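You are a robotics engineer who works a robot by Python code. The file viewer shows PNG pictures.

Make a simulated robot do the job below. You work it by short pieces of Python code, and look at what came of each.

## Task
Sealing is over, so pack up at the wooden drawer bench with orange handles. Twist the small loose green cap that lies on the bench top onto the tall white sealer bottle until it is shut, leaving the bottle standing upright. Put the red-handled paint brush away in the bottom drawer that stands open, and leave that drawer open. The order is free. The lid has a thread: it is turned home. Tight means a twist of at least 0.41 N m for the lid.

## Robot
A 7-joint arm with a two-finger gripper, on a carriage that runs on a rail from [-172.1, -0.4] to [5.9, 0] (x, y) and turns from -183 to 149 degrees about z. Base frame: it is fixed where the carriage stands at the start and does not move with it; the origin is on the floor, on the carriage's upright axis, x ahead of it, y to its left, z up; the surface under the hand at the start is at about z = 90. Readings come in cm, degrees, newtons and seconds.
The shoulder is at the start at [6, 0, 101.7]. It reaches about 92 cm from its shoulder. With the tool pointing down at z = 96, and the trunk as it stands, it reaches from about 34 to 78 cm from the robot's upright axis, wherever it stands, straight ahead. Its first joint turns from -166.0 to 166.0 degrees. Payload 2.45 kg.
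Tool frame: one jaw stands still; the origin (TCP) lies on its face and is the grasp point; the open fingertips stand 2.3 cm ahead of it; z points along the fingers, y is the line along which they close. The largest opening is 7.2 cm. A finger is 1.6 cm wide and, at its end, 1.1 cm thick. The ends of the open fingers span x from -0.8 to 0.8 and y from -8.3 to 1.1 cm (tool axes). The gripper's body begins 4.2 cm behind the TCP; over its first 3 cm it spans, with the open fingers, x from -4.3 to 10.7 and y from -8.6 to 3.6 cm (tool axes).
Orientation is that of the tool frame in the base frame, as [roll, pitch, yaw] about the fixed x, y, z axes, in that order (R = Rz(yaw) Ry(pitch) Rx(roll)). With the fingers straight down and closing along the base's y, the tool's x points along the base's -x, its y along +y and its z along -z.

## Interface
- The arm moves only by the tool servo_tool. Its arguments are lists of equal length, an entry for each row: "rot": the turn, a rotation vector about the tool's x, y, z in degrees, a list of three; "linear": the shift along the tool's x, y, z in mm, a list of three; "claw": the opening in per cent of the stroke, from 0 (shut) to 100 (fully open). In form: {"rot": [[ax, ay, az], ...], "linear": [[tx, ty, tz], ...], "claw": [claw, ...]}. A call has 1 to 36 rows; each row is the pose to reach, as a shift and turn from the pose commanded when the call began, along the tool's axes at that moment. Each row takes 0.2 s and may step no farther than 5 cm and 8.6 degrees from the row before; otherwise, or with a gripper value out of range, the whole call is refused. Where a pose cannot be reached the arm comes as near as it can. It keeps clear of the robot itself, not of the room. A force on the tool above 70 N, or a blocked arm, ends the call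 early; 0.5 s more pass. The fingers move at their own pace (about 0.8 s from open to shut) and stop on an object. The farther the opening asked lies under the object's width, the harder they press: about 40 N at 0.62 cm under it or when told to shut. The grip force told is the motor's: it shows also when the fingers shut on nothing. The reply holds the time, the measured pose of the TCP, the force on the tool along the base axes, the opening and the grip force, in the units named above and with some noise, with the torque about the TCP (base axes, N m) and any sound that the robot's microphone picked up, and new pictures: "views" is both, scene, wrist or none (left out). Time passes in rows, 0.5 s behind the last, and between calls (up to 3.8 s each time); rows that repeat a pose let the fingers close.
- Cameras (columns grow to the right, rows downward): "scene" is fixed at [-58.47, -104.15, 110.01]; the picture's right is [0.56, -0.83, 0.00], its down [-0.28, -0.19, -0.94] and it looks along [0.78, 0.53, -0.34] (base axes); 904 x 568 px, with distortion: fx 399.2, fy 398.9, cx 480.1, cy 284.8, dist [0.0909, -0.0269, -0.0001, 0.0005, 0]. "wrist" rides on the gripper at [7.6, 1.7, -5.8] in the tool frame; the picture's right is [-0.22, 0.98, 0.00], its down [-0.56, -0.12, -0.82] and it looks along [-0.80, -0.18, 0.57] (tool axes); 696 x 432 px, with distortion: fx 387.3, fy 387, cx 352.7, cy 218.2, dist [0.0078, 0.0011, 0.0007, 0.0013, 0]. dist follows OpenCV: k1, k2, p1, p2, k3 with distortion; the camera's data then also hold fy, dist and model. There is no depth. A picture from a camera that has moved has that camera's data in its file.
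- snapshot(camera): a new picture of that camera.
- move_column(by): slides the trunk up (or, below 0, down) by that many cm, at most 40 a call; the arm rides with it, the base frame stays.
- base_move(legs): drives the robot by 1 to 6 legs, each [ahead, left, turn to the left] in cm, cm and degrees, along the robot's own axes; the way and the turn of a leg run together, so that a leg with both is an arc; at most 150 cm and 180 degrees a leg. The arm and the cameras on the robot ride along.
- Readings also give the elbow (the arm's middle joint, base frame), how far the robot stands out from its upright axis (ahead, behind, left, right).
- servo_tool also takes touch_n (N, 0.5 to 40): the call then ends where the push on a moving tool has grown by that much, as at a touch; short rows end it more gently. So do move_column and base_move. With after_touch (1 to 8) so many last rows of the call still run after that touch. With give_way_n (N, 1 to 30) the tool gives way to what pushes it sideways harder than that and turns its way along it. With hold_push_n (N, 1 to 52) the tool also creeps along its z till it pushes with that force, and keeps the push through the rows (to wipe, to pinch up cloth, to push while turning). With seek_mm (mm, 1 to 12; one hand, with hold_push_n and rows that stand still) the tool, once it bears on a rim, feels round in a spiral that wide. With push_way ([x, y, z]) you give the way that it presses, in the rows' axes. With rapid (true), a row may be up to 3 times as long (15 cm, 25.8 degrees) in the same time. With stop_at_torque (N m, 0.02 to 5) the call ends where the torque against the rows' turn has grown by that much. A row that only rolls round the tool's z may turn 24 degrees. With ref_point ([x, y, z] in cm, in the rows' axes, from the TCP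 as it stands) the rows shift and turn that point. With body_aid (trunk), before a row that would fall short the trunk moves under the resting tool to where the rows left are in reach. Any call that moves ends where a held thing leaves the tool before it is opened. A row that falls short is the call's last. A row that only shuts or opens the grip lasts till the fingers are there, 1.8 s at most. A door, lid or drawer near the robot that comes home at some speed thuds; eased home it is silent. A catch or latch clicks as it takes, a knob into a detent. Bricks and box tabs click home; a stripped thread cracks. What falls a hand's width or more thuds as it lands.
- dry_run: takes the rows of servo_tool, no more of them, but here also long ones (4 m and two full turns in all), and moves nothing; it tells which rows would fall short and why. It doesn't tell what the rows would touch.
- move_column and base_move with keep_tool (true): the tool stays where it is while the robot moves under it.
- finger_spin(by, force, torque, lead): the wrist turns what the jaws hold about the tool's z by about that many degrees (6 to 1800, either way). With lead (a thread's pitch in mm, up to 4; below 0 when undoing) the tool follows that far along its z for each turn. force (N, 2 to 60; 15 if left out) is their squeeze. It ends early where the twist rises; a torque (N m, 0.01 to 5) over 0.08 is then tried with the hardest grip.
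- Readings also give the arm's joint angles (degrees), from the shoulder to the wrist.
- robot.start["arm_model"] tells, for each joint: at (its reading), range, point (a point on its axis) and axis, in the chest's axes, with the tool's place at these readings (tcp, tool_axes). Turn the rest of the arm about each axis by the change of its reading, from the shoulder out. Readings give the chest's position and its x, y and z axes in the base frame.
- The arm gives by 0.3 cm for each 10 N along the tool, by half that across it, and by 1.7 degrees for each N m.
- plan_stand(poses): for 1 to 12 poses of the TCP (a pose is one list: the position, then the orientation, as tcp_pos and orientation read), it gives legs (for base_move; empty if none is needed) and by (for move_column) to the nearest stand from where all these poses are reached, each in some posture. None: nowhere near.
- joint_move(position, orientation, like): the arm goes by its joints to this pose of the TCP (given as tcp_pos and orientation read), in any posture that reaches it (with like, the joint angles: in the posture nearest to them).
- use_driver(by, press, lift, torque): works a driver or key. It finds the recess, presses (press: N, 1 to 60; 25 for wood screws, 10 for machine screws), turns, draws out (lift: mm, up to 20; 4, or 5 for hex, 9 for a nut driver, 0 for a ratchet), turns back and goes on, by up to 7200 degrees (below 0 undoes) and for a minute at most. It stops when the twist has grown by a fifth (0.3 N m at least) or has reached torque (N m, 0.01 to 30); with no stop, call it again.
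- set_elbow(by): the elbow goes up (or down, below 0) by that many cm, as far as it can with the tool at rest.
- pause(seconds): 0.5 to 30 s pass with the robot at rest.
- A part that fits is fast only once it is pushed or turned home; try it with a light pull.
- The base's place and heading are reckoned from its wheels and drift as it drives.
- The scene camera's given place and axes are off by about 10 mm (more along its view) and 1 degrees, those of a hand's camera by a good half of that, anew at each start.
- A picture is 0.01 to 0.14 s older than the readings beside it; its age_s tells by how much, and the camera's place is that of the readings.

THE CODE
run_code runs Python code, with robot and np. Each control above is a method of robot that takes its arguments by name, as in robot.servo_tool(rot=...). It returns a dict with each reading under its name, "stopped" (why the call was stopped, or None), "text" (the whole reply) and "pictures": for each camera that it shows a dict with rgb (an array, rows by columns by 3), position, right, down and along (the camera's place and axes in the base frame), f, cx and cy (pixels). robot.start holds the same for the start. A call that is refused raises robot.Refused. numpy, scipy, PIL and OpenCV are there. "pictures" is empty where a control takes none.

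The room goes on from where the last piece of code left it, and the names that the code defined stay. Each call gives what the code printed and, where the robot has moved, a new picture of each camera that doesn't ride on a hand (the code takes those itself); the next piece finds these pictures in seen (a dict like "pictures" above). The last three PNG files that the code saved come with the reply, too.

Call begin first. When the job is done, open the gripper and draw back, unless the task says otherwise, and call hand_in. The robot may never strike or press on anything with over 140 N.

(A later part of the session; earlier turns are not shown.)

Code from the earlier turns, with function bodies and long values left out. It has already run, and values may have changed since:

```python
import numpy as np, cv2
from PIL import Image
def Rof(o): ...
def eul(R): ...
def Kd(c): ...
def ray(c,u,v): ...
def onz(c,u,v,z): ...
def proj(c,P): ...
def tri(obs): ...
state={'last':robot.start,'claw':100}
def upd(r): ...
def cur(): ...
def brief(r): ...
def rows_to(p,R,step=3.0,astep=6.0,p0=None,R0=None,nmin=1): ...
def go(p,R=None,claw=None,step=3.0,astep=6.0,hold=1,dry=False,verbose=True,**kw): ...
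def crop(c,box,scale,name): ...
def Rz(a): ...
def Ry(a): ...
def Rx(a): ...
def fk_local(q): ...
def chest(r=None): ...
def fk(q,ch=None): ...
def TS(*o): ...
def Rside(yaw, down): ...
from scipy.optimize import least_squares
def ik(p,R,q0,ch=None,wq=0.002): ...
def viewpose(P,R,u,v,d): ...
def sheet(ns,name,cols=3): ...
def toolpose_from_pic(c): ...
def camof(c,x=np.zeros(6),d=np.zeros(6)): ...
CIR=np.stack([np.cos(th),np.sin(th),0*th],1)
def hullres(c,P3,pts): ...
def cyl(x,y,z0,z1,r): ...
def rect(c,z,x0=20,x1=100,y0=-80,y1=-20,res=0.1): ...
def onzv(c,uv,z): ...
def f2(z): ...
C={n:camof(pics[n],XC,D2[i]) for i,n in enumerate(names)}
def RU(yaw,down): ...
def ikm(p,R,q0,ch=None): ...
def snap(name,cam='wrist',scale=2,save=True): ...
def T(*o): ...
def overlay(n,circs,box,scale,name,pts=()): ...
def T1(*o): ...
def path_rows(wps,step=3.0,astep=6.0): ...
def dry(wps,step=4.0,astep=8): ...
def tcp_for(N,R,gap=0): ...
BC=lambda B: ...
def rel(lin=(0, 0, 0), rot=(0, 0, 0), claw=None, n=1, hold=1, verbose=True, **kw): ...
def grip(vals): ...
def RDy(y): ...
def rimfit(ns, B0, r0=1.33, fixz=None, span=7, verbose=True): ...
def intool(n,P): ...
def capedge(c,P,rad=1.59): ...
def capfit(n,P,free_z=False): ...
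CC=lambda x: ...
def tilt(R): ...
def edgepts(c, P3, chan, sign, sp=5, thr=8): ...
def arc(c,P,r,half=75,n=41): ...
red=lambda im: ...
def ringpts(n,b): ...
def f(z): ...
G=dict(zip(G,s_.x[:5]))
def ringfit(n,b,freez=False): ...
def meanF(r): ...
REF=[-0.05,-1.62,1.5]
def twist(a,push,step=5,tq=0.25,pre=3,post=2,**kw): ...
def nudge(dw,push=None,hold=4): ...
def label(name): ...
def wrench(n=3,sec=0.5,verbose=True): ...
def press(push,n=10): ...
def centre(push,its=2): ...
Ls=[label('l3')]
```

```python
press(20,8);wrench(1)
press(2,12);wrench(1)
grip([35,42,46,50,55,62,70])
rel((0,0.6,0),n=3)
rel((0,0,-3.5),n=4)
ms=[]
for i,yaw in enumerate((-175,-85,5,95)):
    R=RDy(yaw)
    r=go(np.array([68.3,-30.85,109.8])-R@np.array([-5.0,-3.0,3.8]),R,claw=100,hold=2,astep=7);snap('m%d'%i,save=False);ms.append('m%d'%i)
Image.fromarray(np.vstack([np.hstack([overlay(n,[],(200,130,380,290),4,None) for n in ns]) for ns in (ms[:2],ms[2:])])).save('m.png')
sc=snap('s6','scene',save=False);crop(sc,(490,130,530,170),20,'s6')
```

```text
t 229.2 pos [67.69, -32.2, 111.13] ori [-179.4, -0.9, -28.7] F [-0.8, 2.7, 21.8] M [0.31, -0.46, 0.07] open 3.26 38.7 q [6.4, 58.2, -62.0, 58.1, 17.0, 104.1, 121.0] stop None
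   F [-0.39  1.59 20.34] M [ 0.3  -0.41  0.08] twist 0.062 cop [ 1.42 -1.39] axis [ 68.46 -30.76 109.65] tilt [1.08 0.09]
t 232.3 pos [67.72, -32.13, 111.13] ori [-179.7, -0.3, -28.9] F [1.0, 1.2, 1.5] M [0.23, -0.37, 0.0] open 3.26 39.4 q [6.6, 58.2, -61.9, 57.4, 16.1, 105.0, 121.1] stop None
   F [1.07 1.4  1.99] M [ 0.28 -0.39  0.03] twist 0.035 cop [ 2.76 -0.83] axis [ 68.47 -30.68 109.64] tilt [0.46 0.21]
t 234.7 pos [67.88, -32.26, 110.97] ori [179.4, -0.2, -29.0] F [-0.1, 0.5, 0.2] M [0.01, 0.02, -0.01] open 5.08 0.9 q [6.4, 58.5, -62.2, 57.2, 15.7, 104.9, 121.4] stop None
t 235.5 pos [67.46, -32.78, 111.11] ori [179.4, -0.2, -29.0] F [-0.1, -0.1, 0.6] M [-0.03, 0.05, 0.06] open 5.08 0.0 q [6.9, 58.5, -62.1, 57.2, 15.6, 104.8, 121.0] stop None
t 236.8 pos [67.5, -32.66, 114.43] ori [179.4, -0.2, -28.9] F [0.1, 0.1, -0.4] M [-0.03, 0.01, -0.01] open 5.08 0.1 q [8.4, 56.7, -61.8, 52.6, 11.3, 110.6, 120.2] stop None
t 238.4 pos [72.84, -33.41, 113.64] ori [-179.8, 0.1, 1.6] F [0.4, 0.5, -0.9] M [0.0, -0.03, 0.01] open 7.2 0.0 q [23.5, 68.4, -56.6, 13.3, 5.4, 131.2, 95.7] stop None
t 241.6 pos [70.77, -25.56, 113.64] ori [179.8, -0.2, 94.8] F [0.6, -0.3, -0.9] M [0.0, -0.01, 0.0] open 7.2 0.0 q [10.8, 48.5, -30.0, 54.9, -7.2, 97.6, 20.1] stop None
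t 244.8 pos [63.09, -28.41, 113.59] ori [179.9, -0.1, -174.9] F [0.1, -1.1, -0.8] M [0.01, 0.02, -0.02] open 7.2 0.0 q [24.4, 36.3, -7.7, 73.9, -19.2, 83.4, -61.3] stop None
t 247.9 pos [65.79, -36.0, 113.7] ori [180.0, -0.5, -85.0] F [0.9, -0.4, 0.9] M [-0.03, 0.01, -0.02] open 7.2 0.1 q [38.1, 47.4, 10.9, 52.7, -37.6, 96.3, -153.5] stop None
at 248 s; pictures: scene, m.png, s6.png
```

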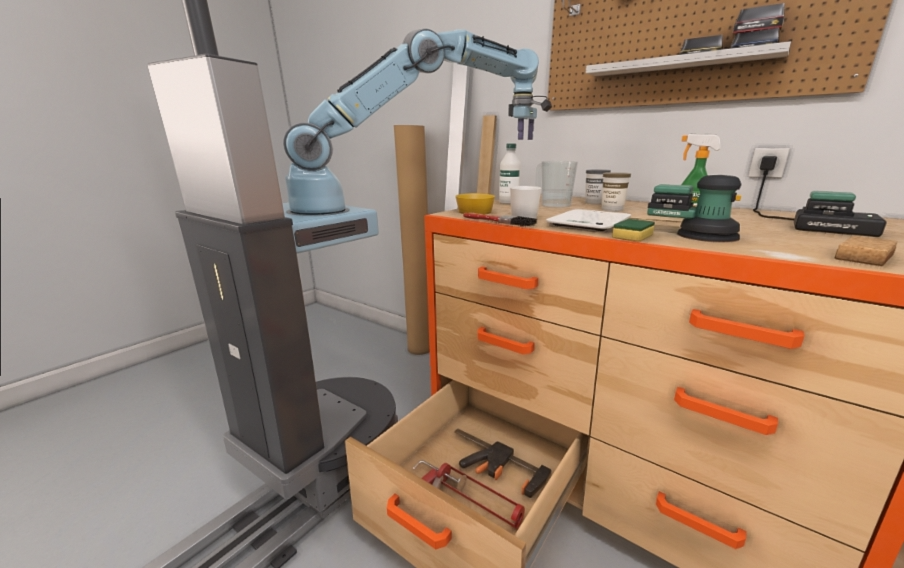

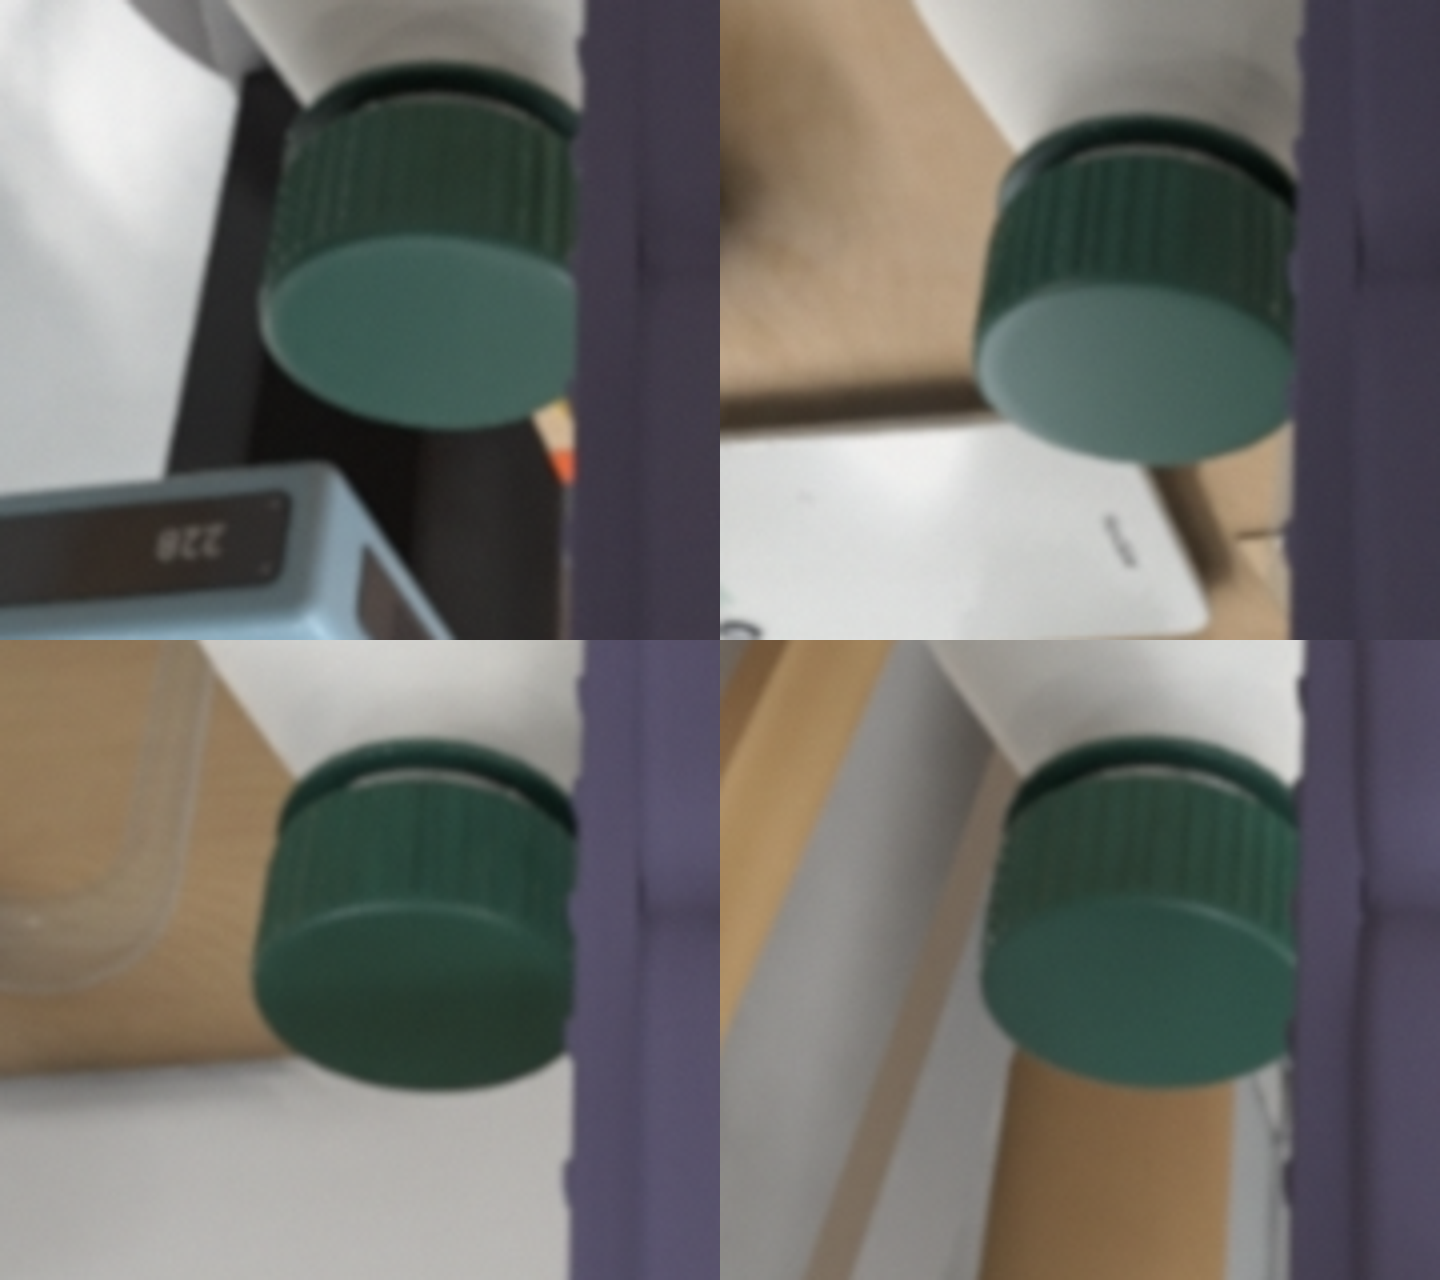

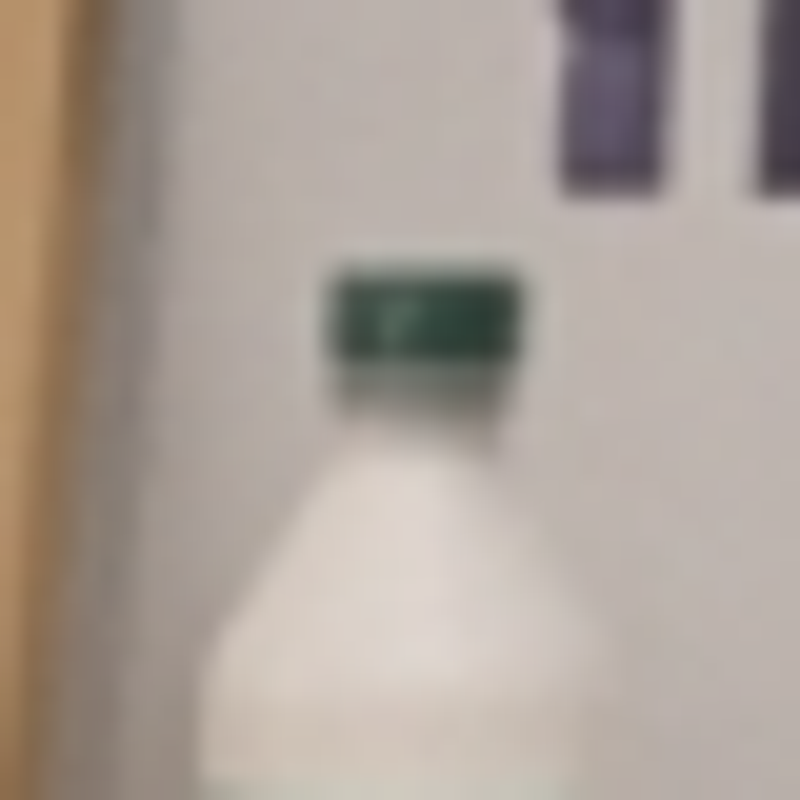

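```python
def cap_on_bottle(ns,P0):
    # far silhouette of the cap's top + outer edge of the ring
    P0=np.array(P0,float)
    for it in range(2):
        E={}
        for n in ns:
            c=C[n];e2=edgepts(c,arc(c,np.r_[P0[:2],109.81-G['zo']],G['ro'],55),red,1,sp=6,thr=20)
            d=c['position']-P0;a=np.arctan2(d[1],d[0])+np.pi+np.radians(np.linspace(-100,100,41))
            e1=edgepts(c,P0+1.6*np.stack([np.cos(a),np.sin(a),0*a],1),lambda im:im[...,0]-im[...,1],1,sp=6,thr=5)
            E[n]=(e1,e2)
        f=lambda z:np.concatenate([np.r_[hullres(C[n],CIR*z[3]+z[:3],E[n][0]),hullres(C[n],CIR*G['ro']+[z[0],z[1],z[4]-G['zo']],E[n][1])] for n in ns]+[[(z[3]-1.6)*20,(z[4]-109.81)*(1 if len(ns)>1 else 300)]])
        s_=least_squares(f,np.r_[P0,1.6,109.81],loss='soft_l1',f_scale=.5);P0=s_.x[:3]
    print(ns,s_.x,'top above mouth %.2f'%(s_.x[2]-s_.x[4]),round(np.median(abs(s_.fun)),2));return s_.x
x=cap_on_bottle(ms,[68.3,-30.85,110.2])
for n in ms: cap_on_bottle([n],x[:3])
CB=x[:3].copy()
R4=RDy(50)
r=go(CB-R4@np.array([0,-2.2,3.8]),R4,claw=70,hold=2)
snap('n0',save=False);x=cap_on_bottle(['n0'],CB);print(intool('n0',x[:3]),tilt(C['n0']['Rt']))
overlay('n0',[(x[0],x[1],x[2],1.6)],(170,0,450,260),4,'n0')
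```

```text
['m0', 'm1', 'm2', 'm3'] [ 68.18 -30.84 110.24   1.6  109.9 ] top above mouth 0.34 0.67
['m0'] [ 68.14 -30.76 110.27   1.52 109.81] top above mouth 0.46 0.36
['m1'] [ 68.11 -30.98 110.16   1.65 109.81] top above mouth 0.35 0.16
['m2'] [ 68.24 -30.86 110.11   1.63 109.81] top above mouth 0.30 0.12
['m3'] [ 68.27 -30.74 110.19   1.57 109.81] top above mouth 0.38 0.18
t 250.0 pos [66.5, -29.39, 113.96] ori [179.9, 0.3, -130.1] F [0.4, 0.0, 0.9] M [0.05, 0.03, 0.03] open 5.11 0.0 q [29.7, 41.8, 2.9, 62.6, -28.3, 90.2, -103.6] stop None
['n0'] [ 68.28 -30.83 110.15   1.67 109.81] top above mouth 0.34 0.07
[-0.04 -2.29  3.85] [0.15 0.3 ]
at 250 s; pictures: scene, n0.png
```

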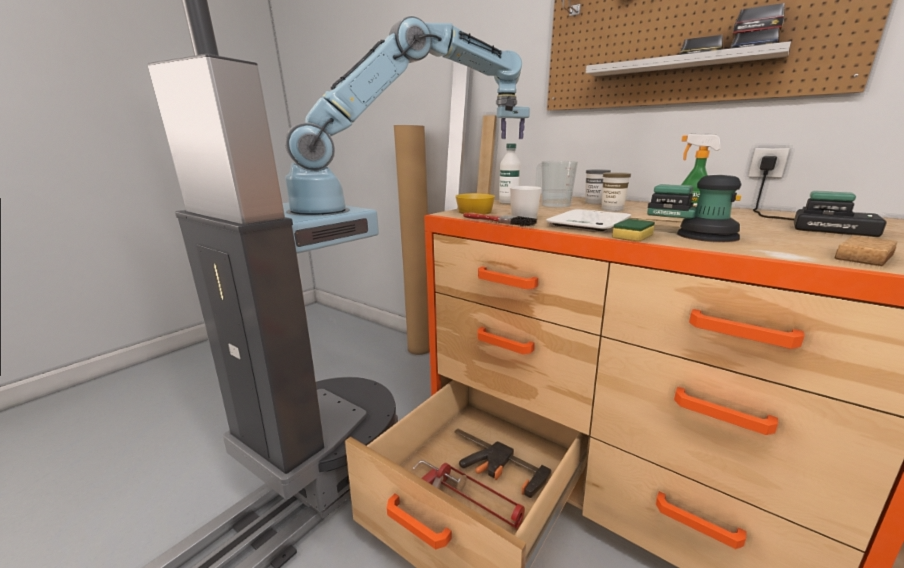

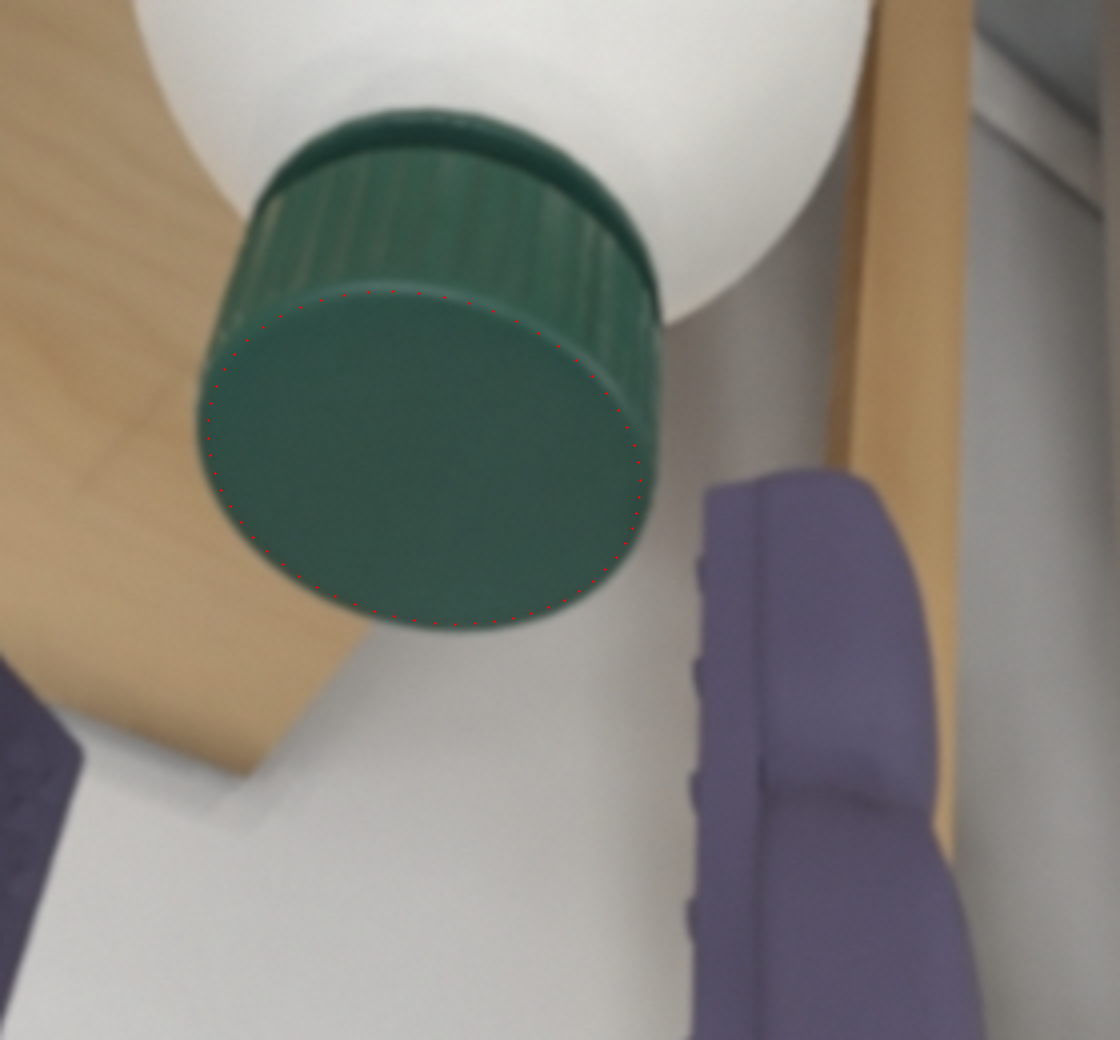

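```python
r=rel((0,0,3.0),n=6,touch_n=4)
rel((-0.04,-0.62,0),n=3,claw=55)
grip([50,47,45,43,40,35,20,0,0,0])
snap('n1',save=False)
REF=[0,-1.63,1.5]
wrench(2)
press(20);centre(20,1)
press(36);centre(36,1)
press(52);centre(52,2)
snap('n2',save=False)
Image.fromarray(np.hstack([overlay(n,[],(190,0,430,260),3,None) for n in ('n1','n2')])).save('k.png')
```

```text
t 251.6 pos [66.36, -29.43, 111.03] ori [179.9, 0.3, -130.0] F [-0.3, 0.1, -0.2] M [0.03, -0.01, 0.0] open 5.11 0.0 q [30.0, 42.6, 3.3, 66.2, -26.5, 84.6, -101.4] stop None
t 252.5 pos [66.99, -29.82, 110.99] ori [179.9, 0.3, -130.0] F [0.5, -0.2, 0.2] M [0.01, 0.02, 0.02] open 3.96 0.1 q [29.9, 43.8, 3.2, 64.0, -27.0, 85.9, -102.0] stop None
t 254.9 pos [66.99, -29.82, 110.98] ori [-180.0, 0.3, -130.0] F [0.5, 0.1, -0.4] M [-0.01, -0.01, 0.0] open 3.26 39.4 q [29.9, 43.7, 3.2, 64.1, -26.9, 85.8, -101.9] stop None
   F [ 0.34 -0.25 -0.12] M [-0.03 -0.03 -0.03] twist -0.030 cop [-1.21  0.8 ] axis [ 68.24 -30.86 109.48] tilt [0.19 0.23]
t 258.1 pos [66.94, -29.79, 110.95] ori [-179.5, 0.3, -130.0] F [1.1, -1.2, 20.9] M [-0.07, -0.02, -0.04] open 3.26 39.3 q [29.9, 43.6, 3.2, 64.5, -26.6, 84.7, -101.4] stop None
   F [ 0.27 -0.67 20.76] M [-0.07  0.01 -0.01] twist -0.009 cop [-1.36  1.21] axis [ 68.21 -30.85 109.47] tilt [ 0.65 -0.16]
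t 260.6 pos [66.95, -29.8, 110.94] ori [-179.4, 0.3, -130.0] F [0.7, -0.1, 20.7] M [-0.07, -0.04, 0.0] open 3.26 39.0 q [29.9, 43.6, 3.2, 64.5, -26.6, 84.7, -101.4] stop None
   meanF [-0.12, 0.49, 19.82]
   F [ 0.15  0.16 20.41] M [-0.06  0.01 -0.04] twist -0.049 cop [-1.26  0.51] axis [ 68.14 -30.84 109.43] tilt [ 0.5  -0.03]
t 263.7 pos [66.85, -29.78, 110.9] ori [-178.9, 0.6, -130.1] F [0.9, -0.7, 37.0] M [-0.18, -0.07, -0.01] open 3.26 39.5 q [30.0, 43.5, 3.3, 64.9, -26.3, 83.8, -101.1] stop None
   F [ 0.45 -0.44 37.23] M [-0.13 -0.07  0.  ] twist 0.001 cop [-1.24  0.88] axis [ 68.13 -30.83 109.43] tilt [ 1.25 -0.53]
t 265.9 pos [66.87, -29.8, 110.89] ori [-179.0, 0.6, -129.9] F [-1.1, 0.7, 36.9] M [-0.06, -0.03, -0.01] open 3.26 39.1 q [30.0, 43.6, 3.3, 64.7, -26.3, 83.9, -101.2] stop None
   meanF [-0.97, 1.5, 36.03]
   F [-1.36  1.23 36.97] M [-0.06 -0.07 -0.01] twist -0.006 cop [-0.31  0.17] axis [ 68.15 -30.85 109.42] tilt [ 1.15 -0.18]
t 269.1 pos [67.05, -29.68, 110.84] ori [-178.2, 0.6, -130.0] F [-1.9, 2.3, 51.6] M [-0.24, -0.27, 0.02] open 3.26 39.3 q [30.1, 43.3, 3.4, 65.5, -25.8, 82.2, -100.4] stop None
   F [-1.85  1.69 51.1 ] M [-0.24 -0.3   0.01] twist 0.013 cop [ 0.05 -0.09] axis [ 68.34 -30.76 109.38] tilt [ 1.76 -0.7 ]
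at 270 s; pictures: scene, k.png
```

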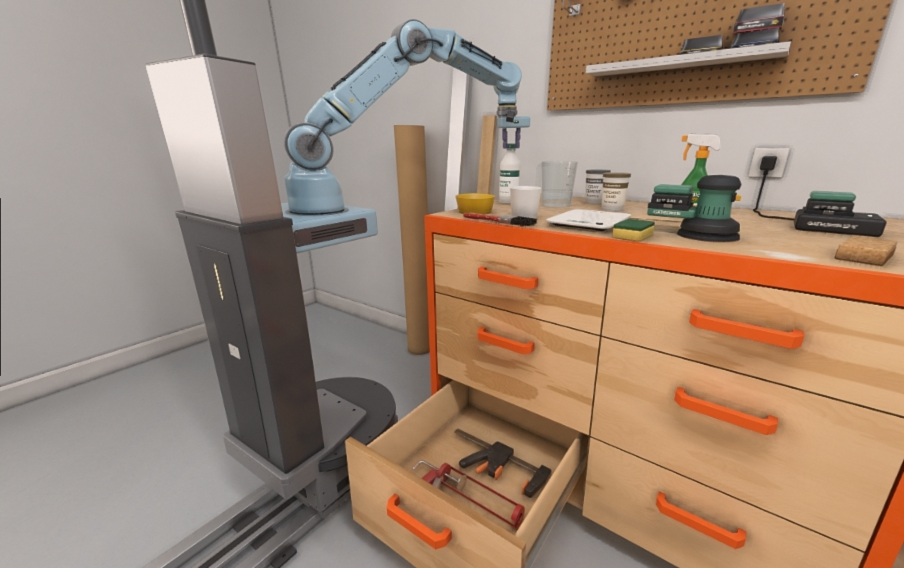

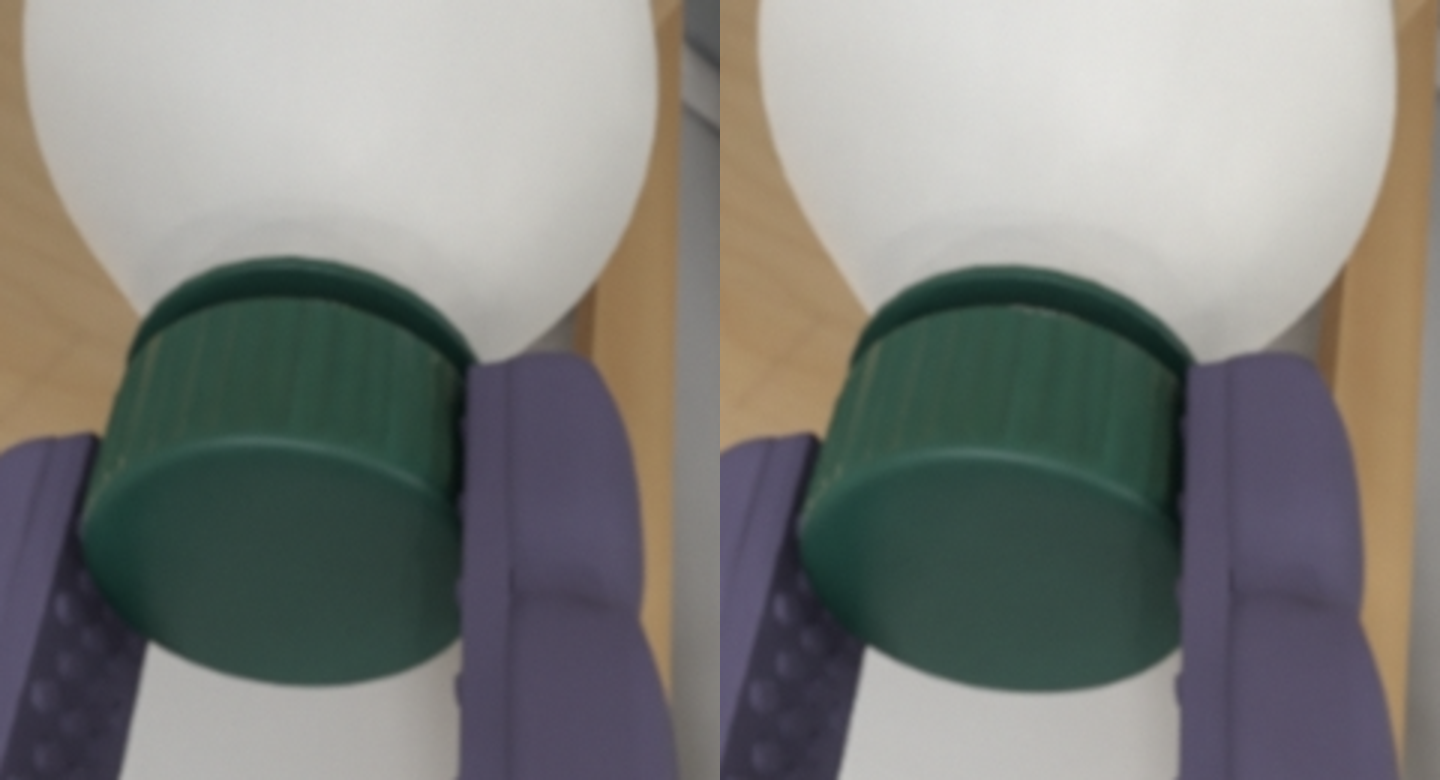

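```python
def tw_now(r):
    p,R=cur();A=p+R@REF;return (np.array(r['moment'])+np.cross((p-np.r_[A[:2],90])/100,r['ft_force']))[2]
Ls=[label('l3')]
for i in range(3):
    r=twist(6,52,step=1.5,tq=0.62 if i==0 else None,pre=0,post=0);print('   twist at end %.2f'%tw_now(r))
    F,MO,cop=wrench(1)
    Ls.append(label('l4'))
    if tw_now(r)>0.6 or r['stopped'] or np.linalg.norm(cop)>2.0: break
snap('n3',save=False)
Image.fromarray(np.hstack([overlay(n,[],(190,0,430,260),3,None) for n in ('n2','n3')])).save('k.png')
Image.fromarray(np.hstack([l[:,80:330] for l in Ls])).save('l.png')
```

```text
t 272.0 pos [67.22, -29.73, 110.75] ori [-178.0, 0.5, -135.1] F [-3.7, 3.1, 51.2] M [-0.51, -0.19, 0.34] open 3.29 39.4 q [29.1, 43.5, 2.0, 65.2, -25.3, 82.4, -95.6] stop None
   axis [ 68.42 -30.91 109.31] tilt [ 1.77 -1.06] meanF None []
   twist at end 0.35
   F [-1.47  1.99 51.05] M [-0.47 -0.24  0.36] twist 0.354 cop [-0.11 -0.5 ] axis [ 68.38 -30.9  109.3 ] tilt [ 1.76 -1.22]
t 273.7 pos [67.37, -29.55, 110.84] ori [-177.9, 0.3, -141.4] F [-1.1, 0.3, 50.7] M [-0.43, -0.19, 0.46] open 3.23 38.9 q [28.1, 43.6, 0.4, 65.1, -24.4, 82.2, -89.7] stop None
   axis [ 68.43 -30.86 109.4 ] tilt [ 1.54 -1.45] meanF None []
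   twist at end 0.47
   F [-1.6   0.39 50.92] M [-0.51 -0.14  0.38] twist 0.397 cop [-0.11  0.14] axis [ 68.43 -30.86 109.4 ] tilt [ 1.63 -1.26]
t 275.4 pos [67.32, -29.52, 110.68] ori [-177.7, 0.5, -147.2] F [-0.7, 1.0, 52.3] M [-0.47, -0.16, 0.46] open 3.26 39.6 q [27.3, 43.7, -0.9, 65.1, -23.5, 82.0, -84.3] stop None
   axis [ 68.25 -30.93 109.25] tilt [ 1.67 -1.66] meanF None []
   twist at end 0.46
   F [-0.18  1.72 51.69] M [-0.48 -0.14  0.38] twist 0.367 cop [-0.54 -0.19] axis [ 68.25 -30.94 109.25] tilt [ 1.66 -1.67]
at 276 s; pictures: scene, k.png, l.png
```

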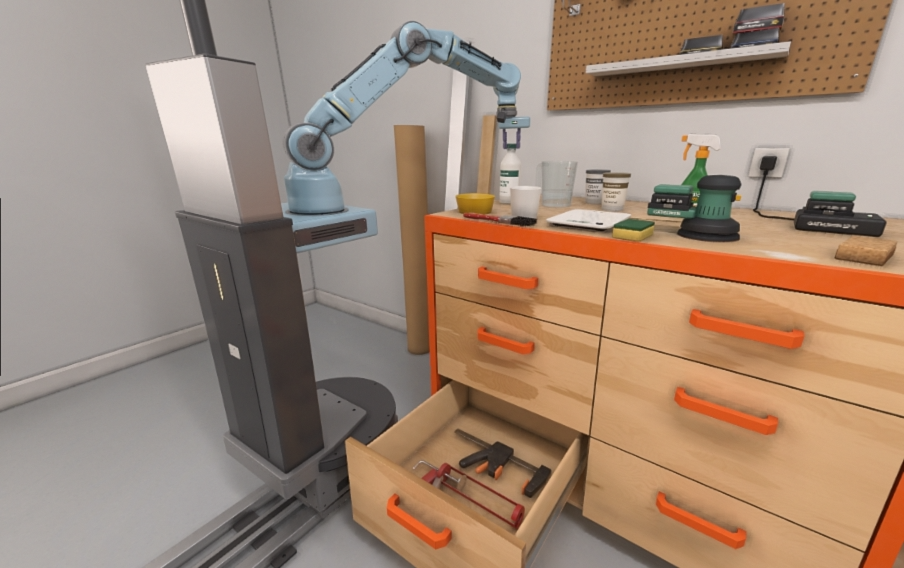

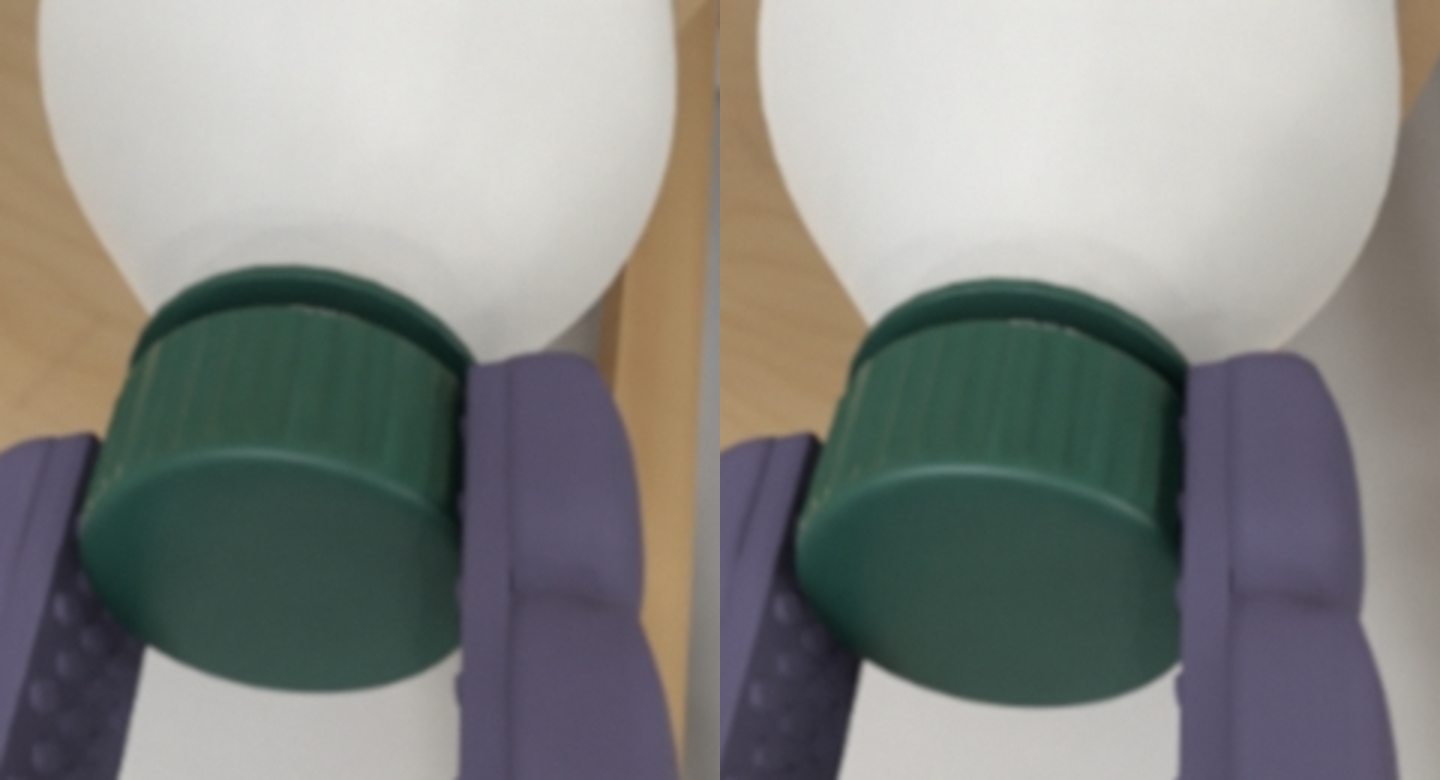

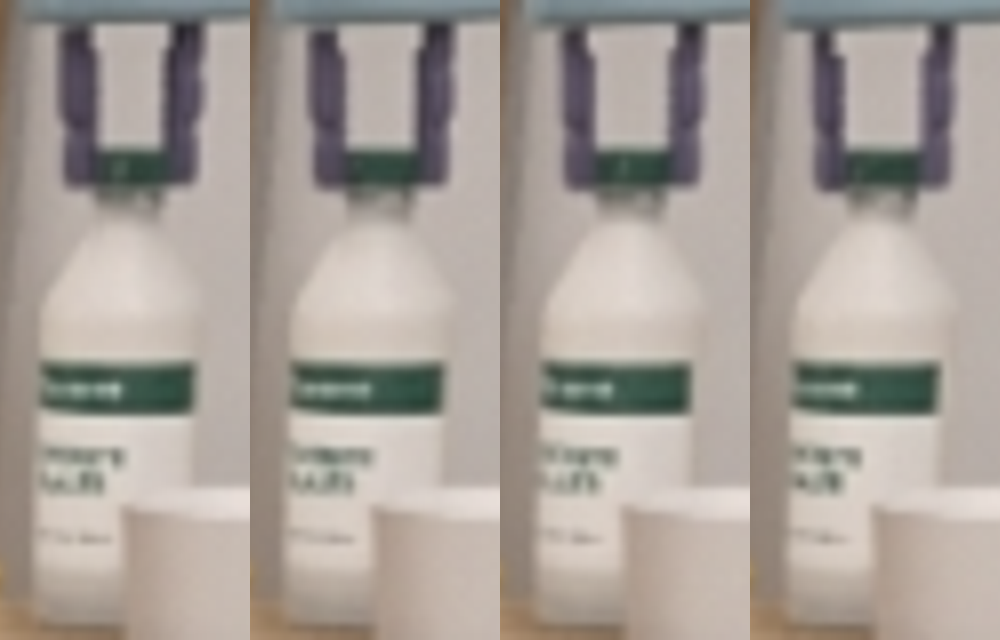

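```python
press(20,8);press(2,12)
grip([35,42,46,50,55,62,70])
rel((0,0.6,0),n=3)
rel((0,0,-3.2),n=4)
r=go(CB-R4@np.array([0,-2.2,3.8]),R4,claw=70,hold=2)
snap('n4',save=False);x=cap_on_bottle(['n4'],CB);ct=intool('n4',x[:3]);print(ct,tilt(C['n4']['Rt']))
assert abs(ct[0])<0.4 and abs(ct[1]+2.2)<0.4
r=rel((ct[0],0,ct[2]-1.0),n=6,touch_n=4)
rel((0,ct[1]+1.70,0),n=3,claw=55)
grip([50,47,45,43,40,35,20,0,0,0])
snap('n5',save=False)
wrench(1)
press(30);centre(30,1)
press(52);centre(52,1)
snap('n6',save=False)
Image.fromarray(np.hstack([overlay(n,[],(190,0,430,260),3,None) for n in ('n5','n6')])).save('k.png')
```

```text
t 277.6 pos [67.37, -29.54, 110.7] ori [-178.5, 0.3, -147.8] F [0.9, -0.2, 20.3] M [-0.49, -0.23, 0.17] open 3.26 39.1 q [27.2, 43.8, -1.1, 64.6, -23.7, 83.3, -84.2] stop None
t 280.2 pos [67.48, -29.68, 110.8] ori [-179.2, 0.1, -148.2] F [0.6, -1.6, 1.0] M [-0.4, -0.23, -0.03] open 3.26 39.0 q [27.3, 44.0, -1.1, 63.9, -24.0, 84.8, -84.7] stop None
t 282.4 pos [67.5, -29.4, 110.67] ori [179.7, 0.1, -148.0] F [-0.5, 0.3, 0.3] M [0.04, 0.0, 0.02] open 5.0 0.3 q [27.4, 44.4, -0.9, 63.2, -24.2, 86.3, -85.4] stop None
t 283.3 pos [67.19, -29.15, 110.66] ori [179.7, 0.1, -148.0] F [-0.1, -0.2, 0.5] M [0.01, 0.0, 0.03] open 5.0 0.1 q [27.2, 43.6, -0.9, 64.8, -23.9, 85.2, -84.8] stop None
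t 284.5 pos [67.15, -29.12, 113.94] ori [179.8, 0.1, -148.0] F [-0.9, 0.2, 0.4] M [0.03, -0.02, 0.0] open 5.0 0.0 q [27.1, 42.5, -1.2, 61.2, -26.0, 91.1, -87.2] stop None
t 285.8 pos [66.45, -29.31, 113.99] ori [180.0, -0.1, -130.2] F [-0.1, -0.8, -0.4] M [0.01, 0.0, -0.02] open 5.0 0.1 q [29.5, 41.7, 2.8, 62.7, -28.6, 90.2, -103.4] stop None
['n4'] [ 68.16 -30.8  110.08   1.65 109.81] top above mouth 0.27 0.11
[ 0.05 -2.28  3.84] [-0.04 -0.07]
t 287.4 pos [66.38, -29.53, 111.05] ori [180.0, -0.1, -130.2] F [0.4, 0.5, -1.0] M [-0.05, 0.0, -0.01] open 5.0 0.1 q [29.7, 42.5, 3.1, 66.2, -26.8, 84.7, -101.0] stop None
t 288.4 pos [66.89, -29.54, 111.02] ori [180.0, -0.1, -130.2] F [0.3, -0.8, 0.3] M [0.0, -0.01, -0.02] open 3.92 0.0 q [29.7, 43.4, 3.0, 64.4, -27.2, 85.8, -101.6] stop None
t 291.0 pos [66.92, -29.57, 111.03] ori [180.0, 0.0, -130.2] F [-0.5, 0.0, 0.3] M [0.01, 0.06, -0.01] open 3.19 38.9 q [29.8, 43.5, 3.0, 64.3, -27.1, 85.8, -101.6] stop None
   F [ 0.37 -0.25  0.09] M [ 0.    0.02 -0.01] twist -0.011 cop [-2.83  1.53] axis [ 68.16 -30.62 109.53] tilt [-0.  0.]
t 293.7 pos [66.9, -29.57, 110.97] ori [-179.1, 0.1, -130.3] F [1.0, -0.3, 30.9] M [-0.06, 0.0, -0.03] open 3.19 39.0 q [29.8, 43.3, 3.1, 65.0, -26.7, 84.1, -100.9] stop None
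   F [ 1.34 -0.56 30.07] M [-0.   -0.05 -0.05] twist -0.052 cop [-1.82  1.3 ] axis [ 68.16 -30.62 109.51] tilt [ 0.81 -0.43]
t 295.9 pos [66.89, -29.56, 110.97] ori [-179.1, 0.2, -130.3] F [1.6, -0.7, 29.4] M [-0.02, -0.04, 0.02] open 3.19 39.0 q [29.9, 43.3, 3.2, 65.0, -26.6, 84.1, -100.9] stop None
   meanF [1.17, -1.15, 29.84]
   F [ 1.37 -0.87 29.72] M [-0.02 -0.07  0.04] twist 0.031 cop [-1.81  1.44] axis [ 68.17 -30.63 109.5 ] tilt [ 0.75 -0.5 ]
t 299.1 pos [66.88, -29.75, 111.03] ori [-177.7, 0.1, -130.1] F [0.1, 0.3, 52.0] M [-0.42, -0.3, 0.05] open 3.25 39.1 q [29.8, 43.0, 3.1, 66.0, -26.1, 81.7, -99.8] stop None
   F [-0.23 -0.32 51.42] M [-0.44 -0.38  0.08] twist 0.082 cop [-0.44  0.34] axis [ 68.18 -30.85 109.59] tilt [ 1.9  -1.47]
at 300 s; pictures: scene, k.png
```

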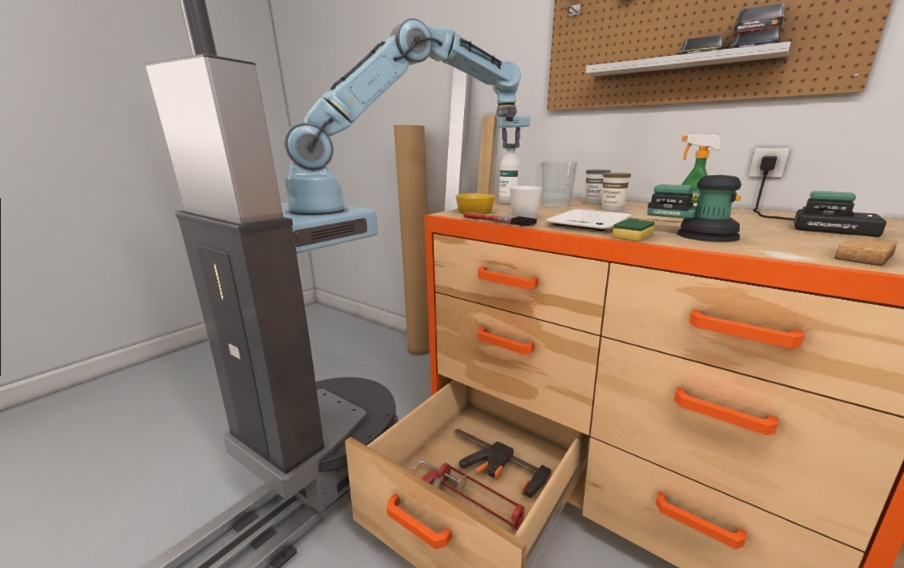

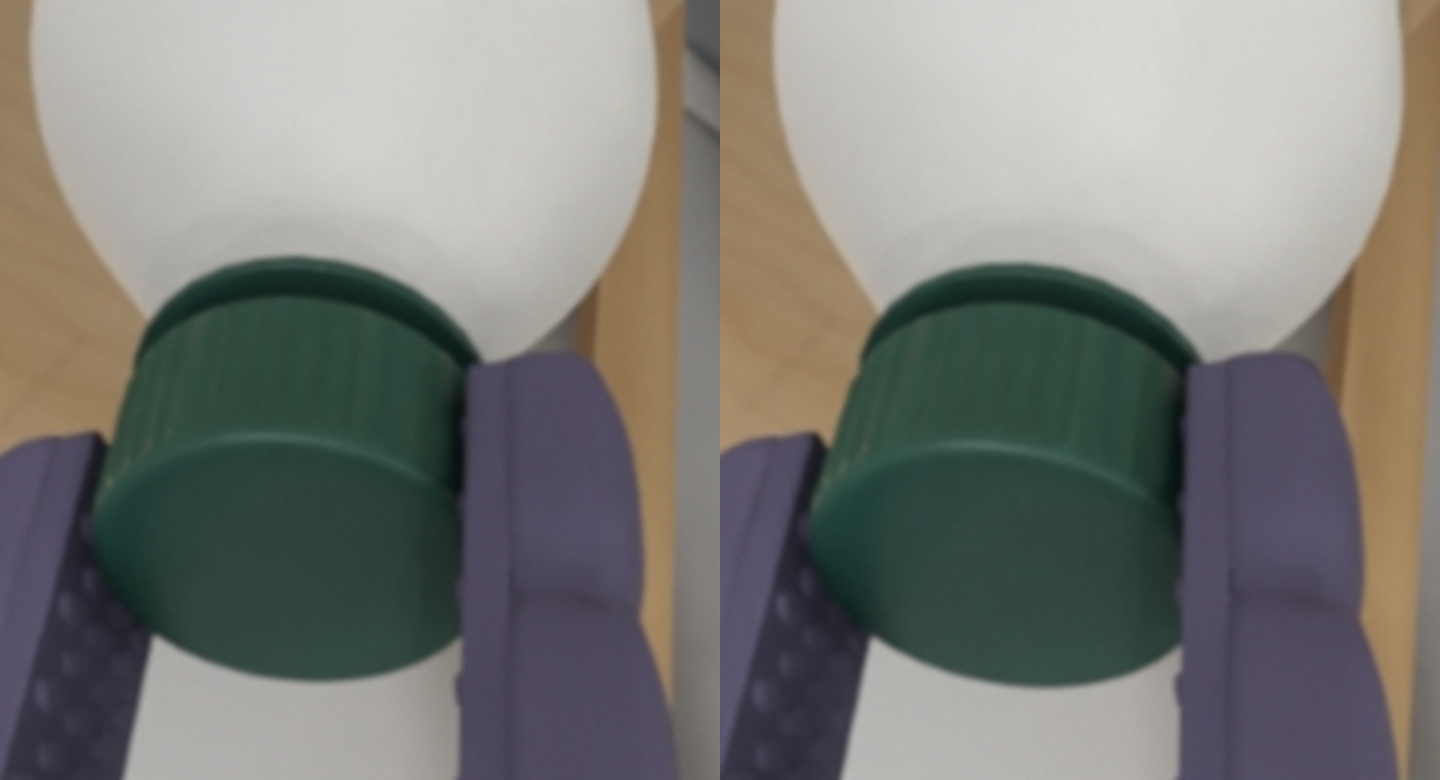

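```python
r=rel((0,0,0.3),n=3,hold=2);F,MO,cop=wrench(1)
Ls=[label('l3')]
if not r['stopped'] and np.linalg.norm(cop)<1.6:
  for i in range(2):
    n=5
    r=upd(robot.servo_tool(rot=[[0,0,7*(k+1)/n] for k in range(n)],linear=[[0,0,0.3*(k+1)/n] for k in range(n)],claw=[0]*n,ref_point=REF));brief(r);t_=tw_now(r);print('   twist at end %.2f'%t_)
    F,MO,cop=wrench(1)
    Ls.append(label('l4'))
    if t_>0.6 or r['stopped'] or np.linalg.norm(cop)>2.0: break
snap('n7',save=False)
Image.fromarray(np.hstack([overlay(n,[],(190,0,430,260),3,None) for n in ('n6','n7')])).save('k.png')
Image.fromarray(np.hstack([l[:,80:330] for l in Ls])).save('l.png')
```

```text
t 301.2 pos [66.87, -29.76, 111.01] ori [-177.4, 0.1, -130.0] F [-1.3, 0.9, 54.7] M [-0.48, -0.37, 0.1] open 3.25 39.8 q [29.8, 42.9, 3.1, 66.2, -26.0, 81.2, -99.7] stop None
   F [-0.68  0.24 55.05] M [-0.51 -0.38  0.12] twist 0.124 cop [-0.33  0.07] axis [ 68.17 -30.85 109.58] tilt [ 1.99 -1.67]
t 302.9 pos [66.93, -29.52, 110.82] ori [-177.5, 0.3, -135.9] F [0.9, -0.6, 53.5] M [-0.53, -0.33, 0.41] open 3.25 39.6 q [29.0, 42.9, 1.9, 66.3, -25.0, 81.1, -94.3] stop None
   twist at end 0.41
   F [ 0.64 -1.35 52.63] M [-0.59 -0.31  0.35] twist 0.358 cop [-0.79  0.59] axis [ 68.11 -30.73 109.39] tilt [ 1.95 -1.59]
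t 304.6 pos [67.08, -29.61, 110.79] ori [-177.5, 0.3, -143.0] F [-1.5, -1.2, 53.1] M [-0.59, -0.23, 0.41] open 3.25 40.1 q [27.8, 43.1, 0.0, 66.0, -24.1, 81.3, -87.7] stop None
   twist at end 0.44
   F [-2.18 -1.4  53.08] M [-0.58 -0.24  0.35] twist 0.394 cop [0.27 0.76] axis [ 68.1  -30.95 109.36] tilt [ 1.61 -1.66]
at 305 s; pictures: scene, k.png, l.png
```

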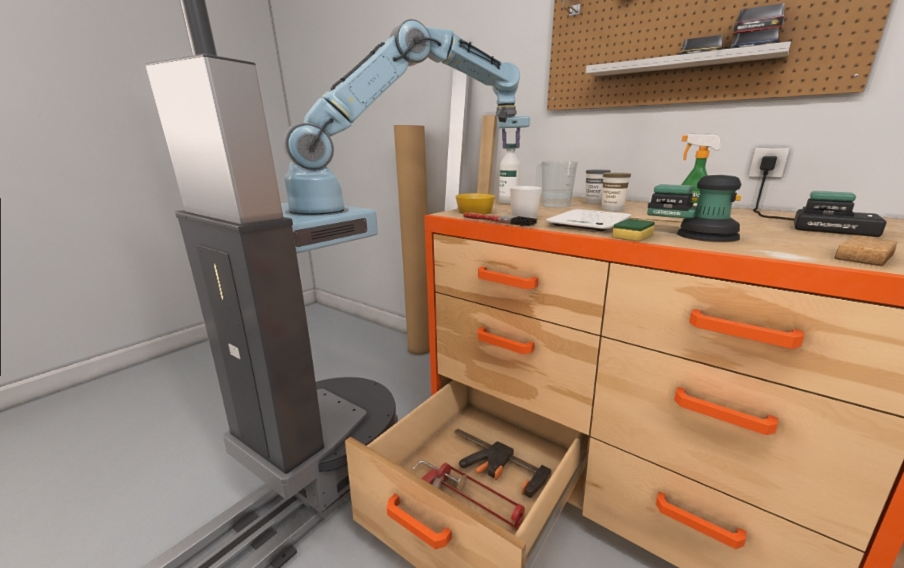

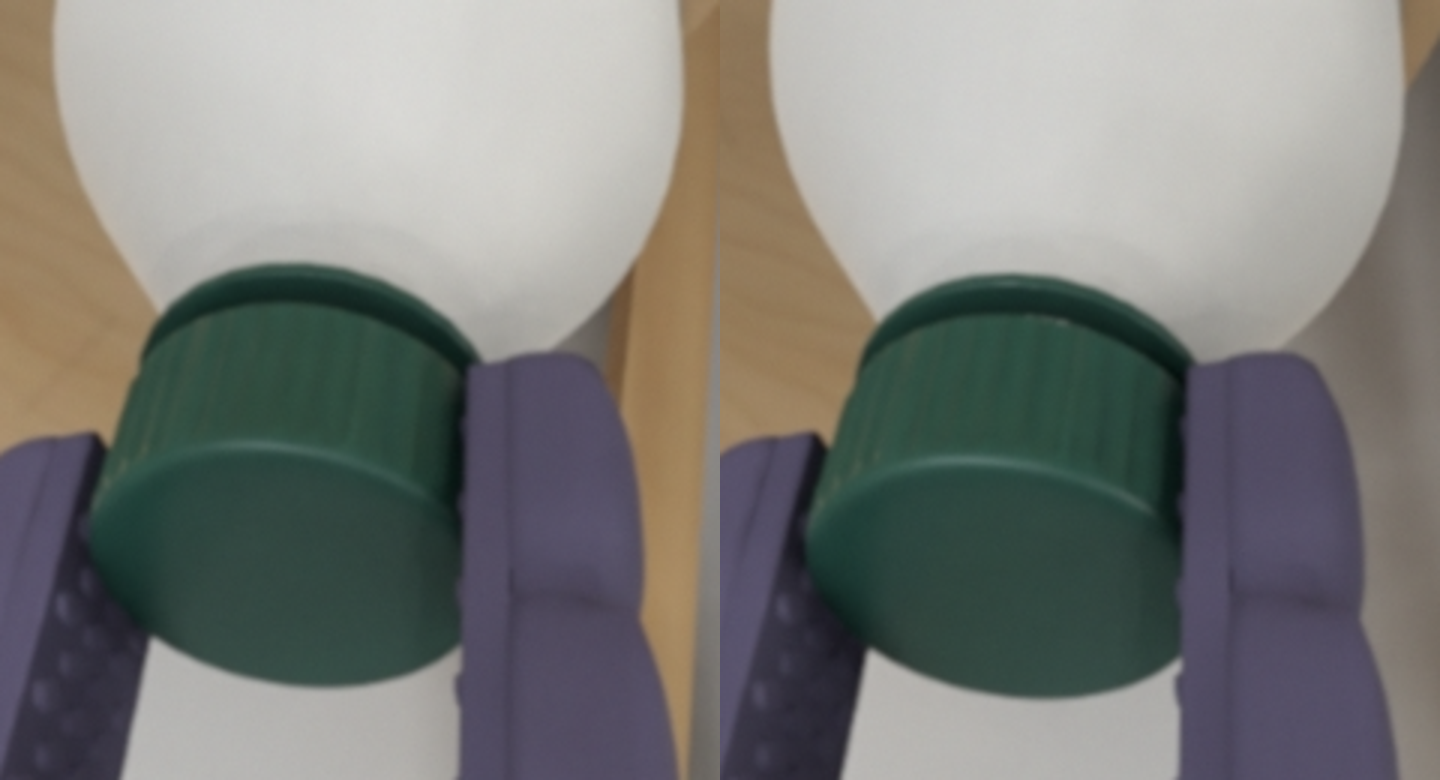

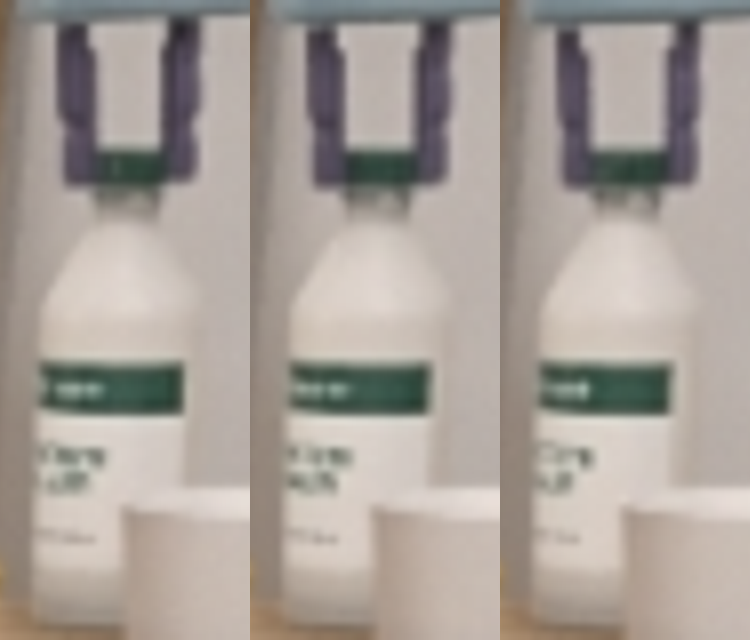

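```python
for i in range(4):
    r=rel((0,0,0.28),n=2,hold=2);F=np.array(eval(meanF(r)));print(F)
    if F[2]>61.5 or r['stopped']: break
F,MO,cop=wrench(1)
Ls=[label('l3')];snap('n8',save=False)
if not r['stopped'] and np.linalg.norm(cop)<1.6:
    n=5
    r=upd(robot.servo_tool(rot=[[0,0,7*(k+1)/n] for k in range(n)],linear=[[0,0,1.0*(k+1)/n] for k in range(n)],claw=[0]*n,ref_point=REF));brief(r);t_=tw_now(r);print('   twist at end %.2f'%t_)
    F,MO,cop=wrench(1)
    Ls.append(label('l4'))
snap('n9',save=False)
Image.fromarray(np.hstack([overlay(n,[],(190,0,430,260),3,None) for n in ('n8','n9')])).save('k.png')
Image.fromarray(np.hstack([l[:,80:330] for l in Ls])).save('l.png')
```

```text
t 306.0 pos [67.07, -29.59, 110.77] ori [-177.4, 0.5, -143.4] F [-1.2, -0.9, 59.1] M [-0.59, -0.27, 0.26] open 3.25 39.8 q [27.7, 43.0, -0.1, 66.2, -23.9, 81.0, -87.2] stop None
[-1.25 -1.35 58.66]
t 306.9 pos [67.02, -29.51, 110.49] ori [-177.5, 0.5, -143.7] F [-2.4, 0.7, 58.3] M [-0.48, -0.32, 0.07] open 3.25 39.6 q [27.8, 43.2, 0.0, 66.5, -23.5, 80.5, -86.8] stop None
[-2.74  0.88 58.32]
t 307.8 pos [67.02, -29.5, 110.48] ori [-177.4, 0.6, -143.7] F [-1.9, 0.7, 62.1] M [-0.47, -0.34, 0.09] open 3.25 39.7 q [27.8, 43.2, 0.0, 66.5, -23.5, 80.3, -86.7] stop None
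[-2.45  0.88 62.32]
   F [-2.59  0.56 62.16] M [-0.47 -0.31  0.05] twist 0.080 cop [0.32 0.4 ] axis [ 68.03 -30.86 109.06] tilt [ 2.02 -1.74]
t 309.6 pos [67.32, -29.35, 110.29] ori [-177.4, 0.6, -149.9] F [-2.1, 1.5, 59.4] M [-0.59, -0.14, 0.49] open 3.25 39.5 q [26.8, 43.5, -1.6, 66.3, -22.6, 80.4, -81.0] stop None
   twist at end 0.51
   F [-2.59  0.89 60.04] M [-0.56 -0.21  0.43] twist 0.460 cop [0.34 0.22] axis [ 68.19 -30.81 108.87] tilt [ 1.82 -1.95]
at 310 s; pictures: scene, k.png, l.png
```

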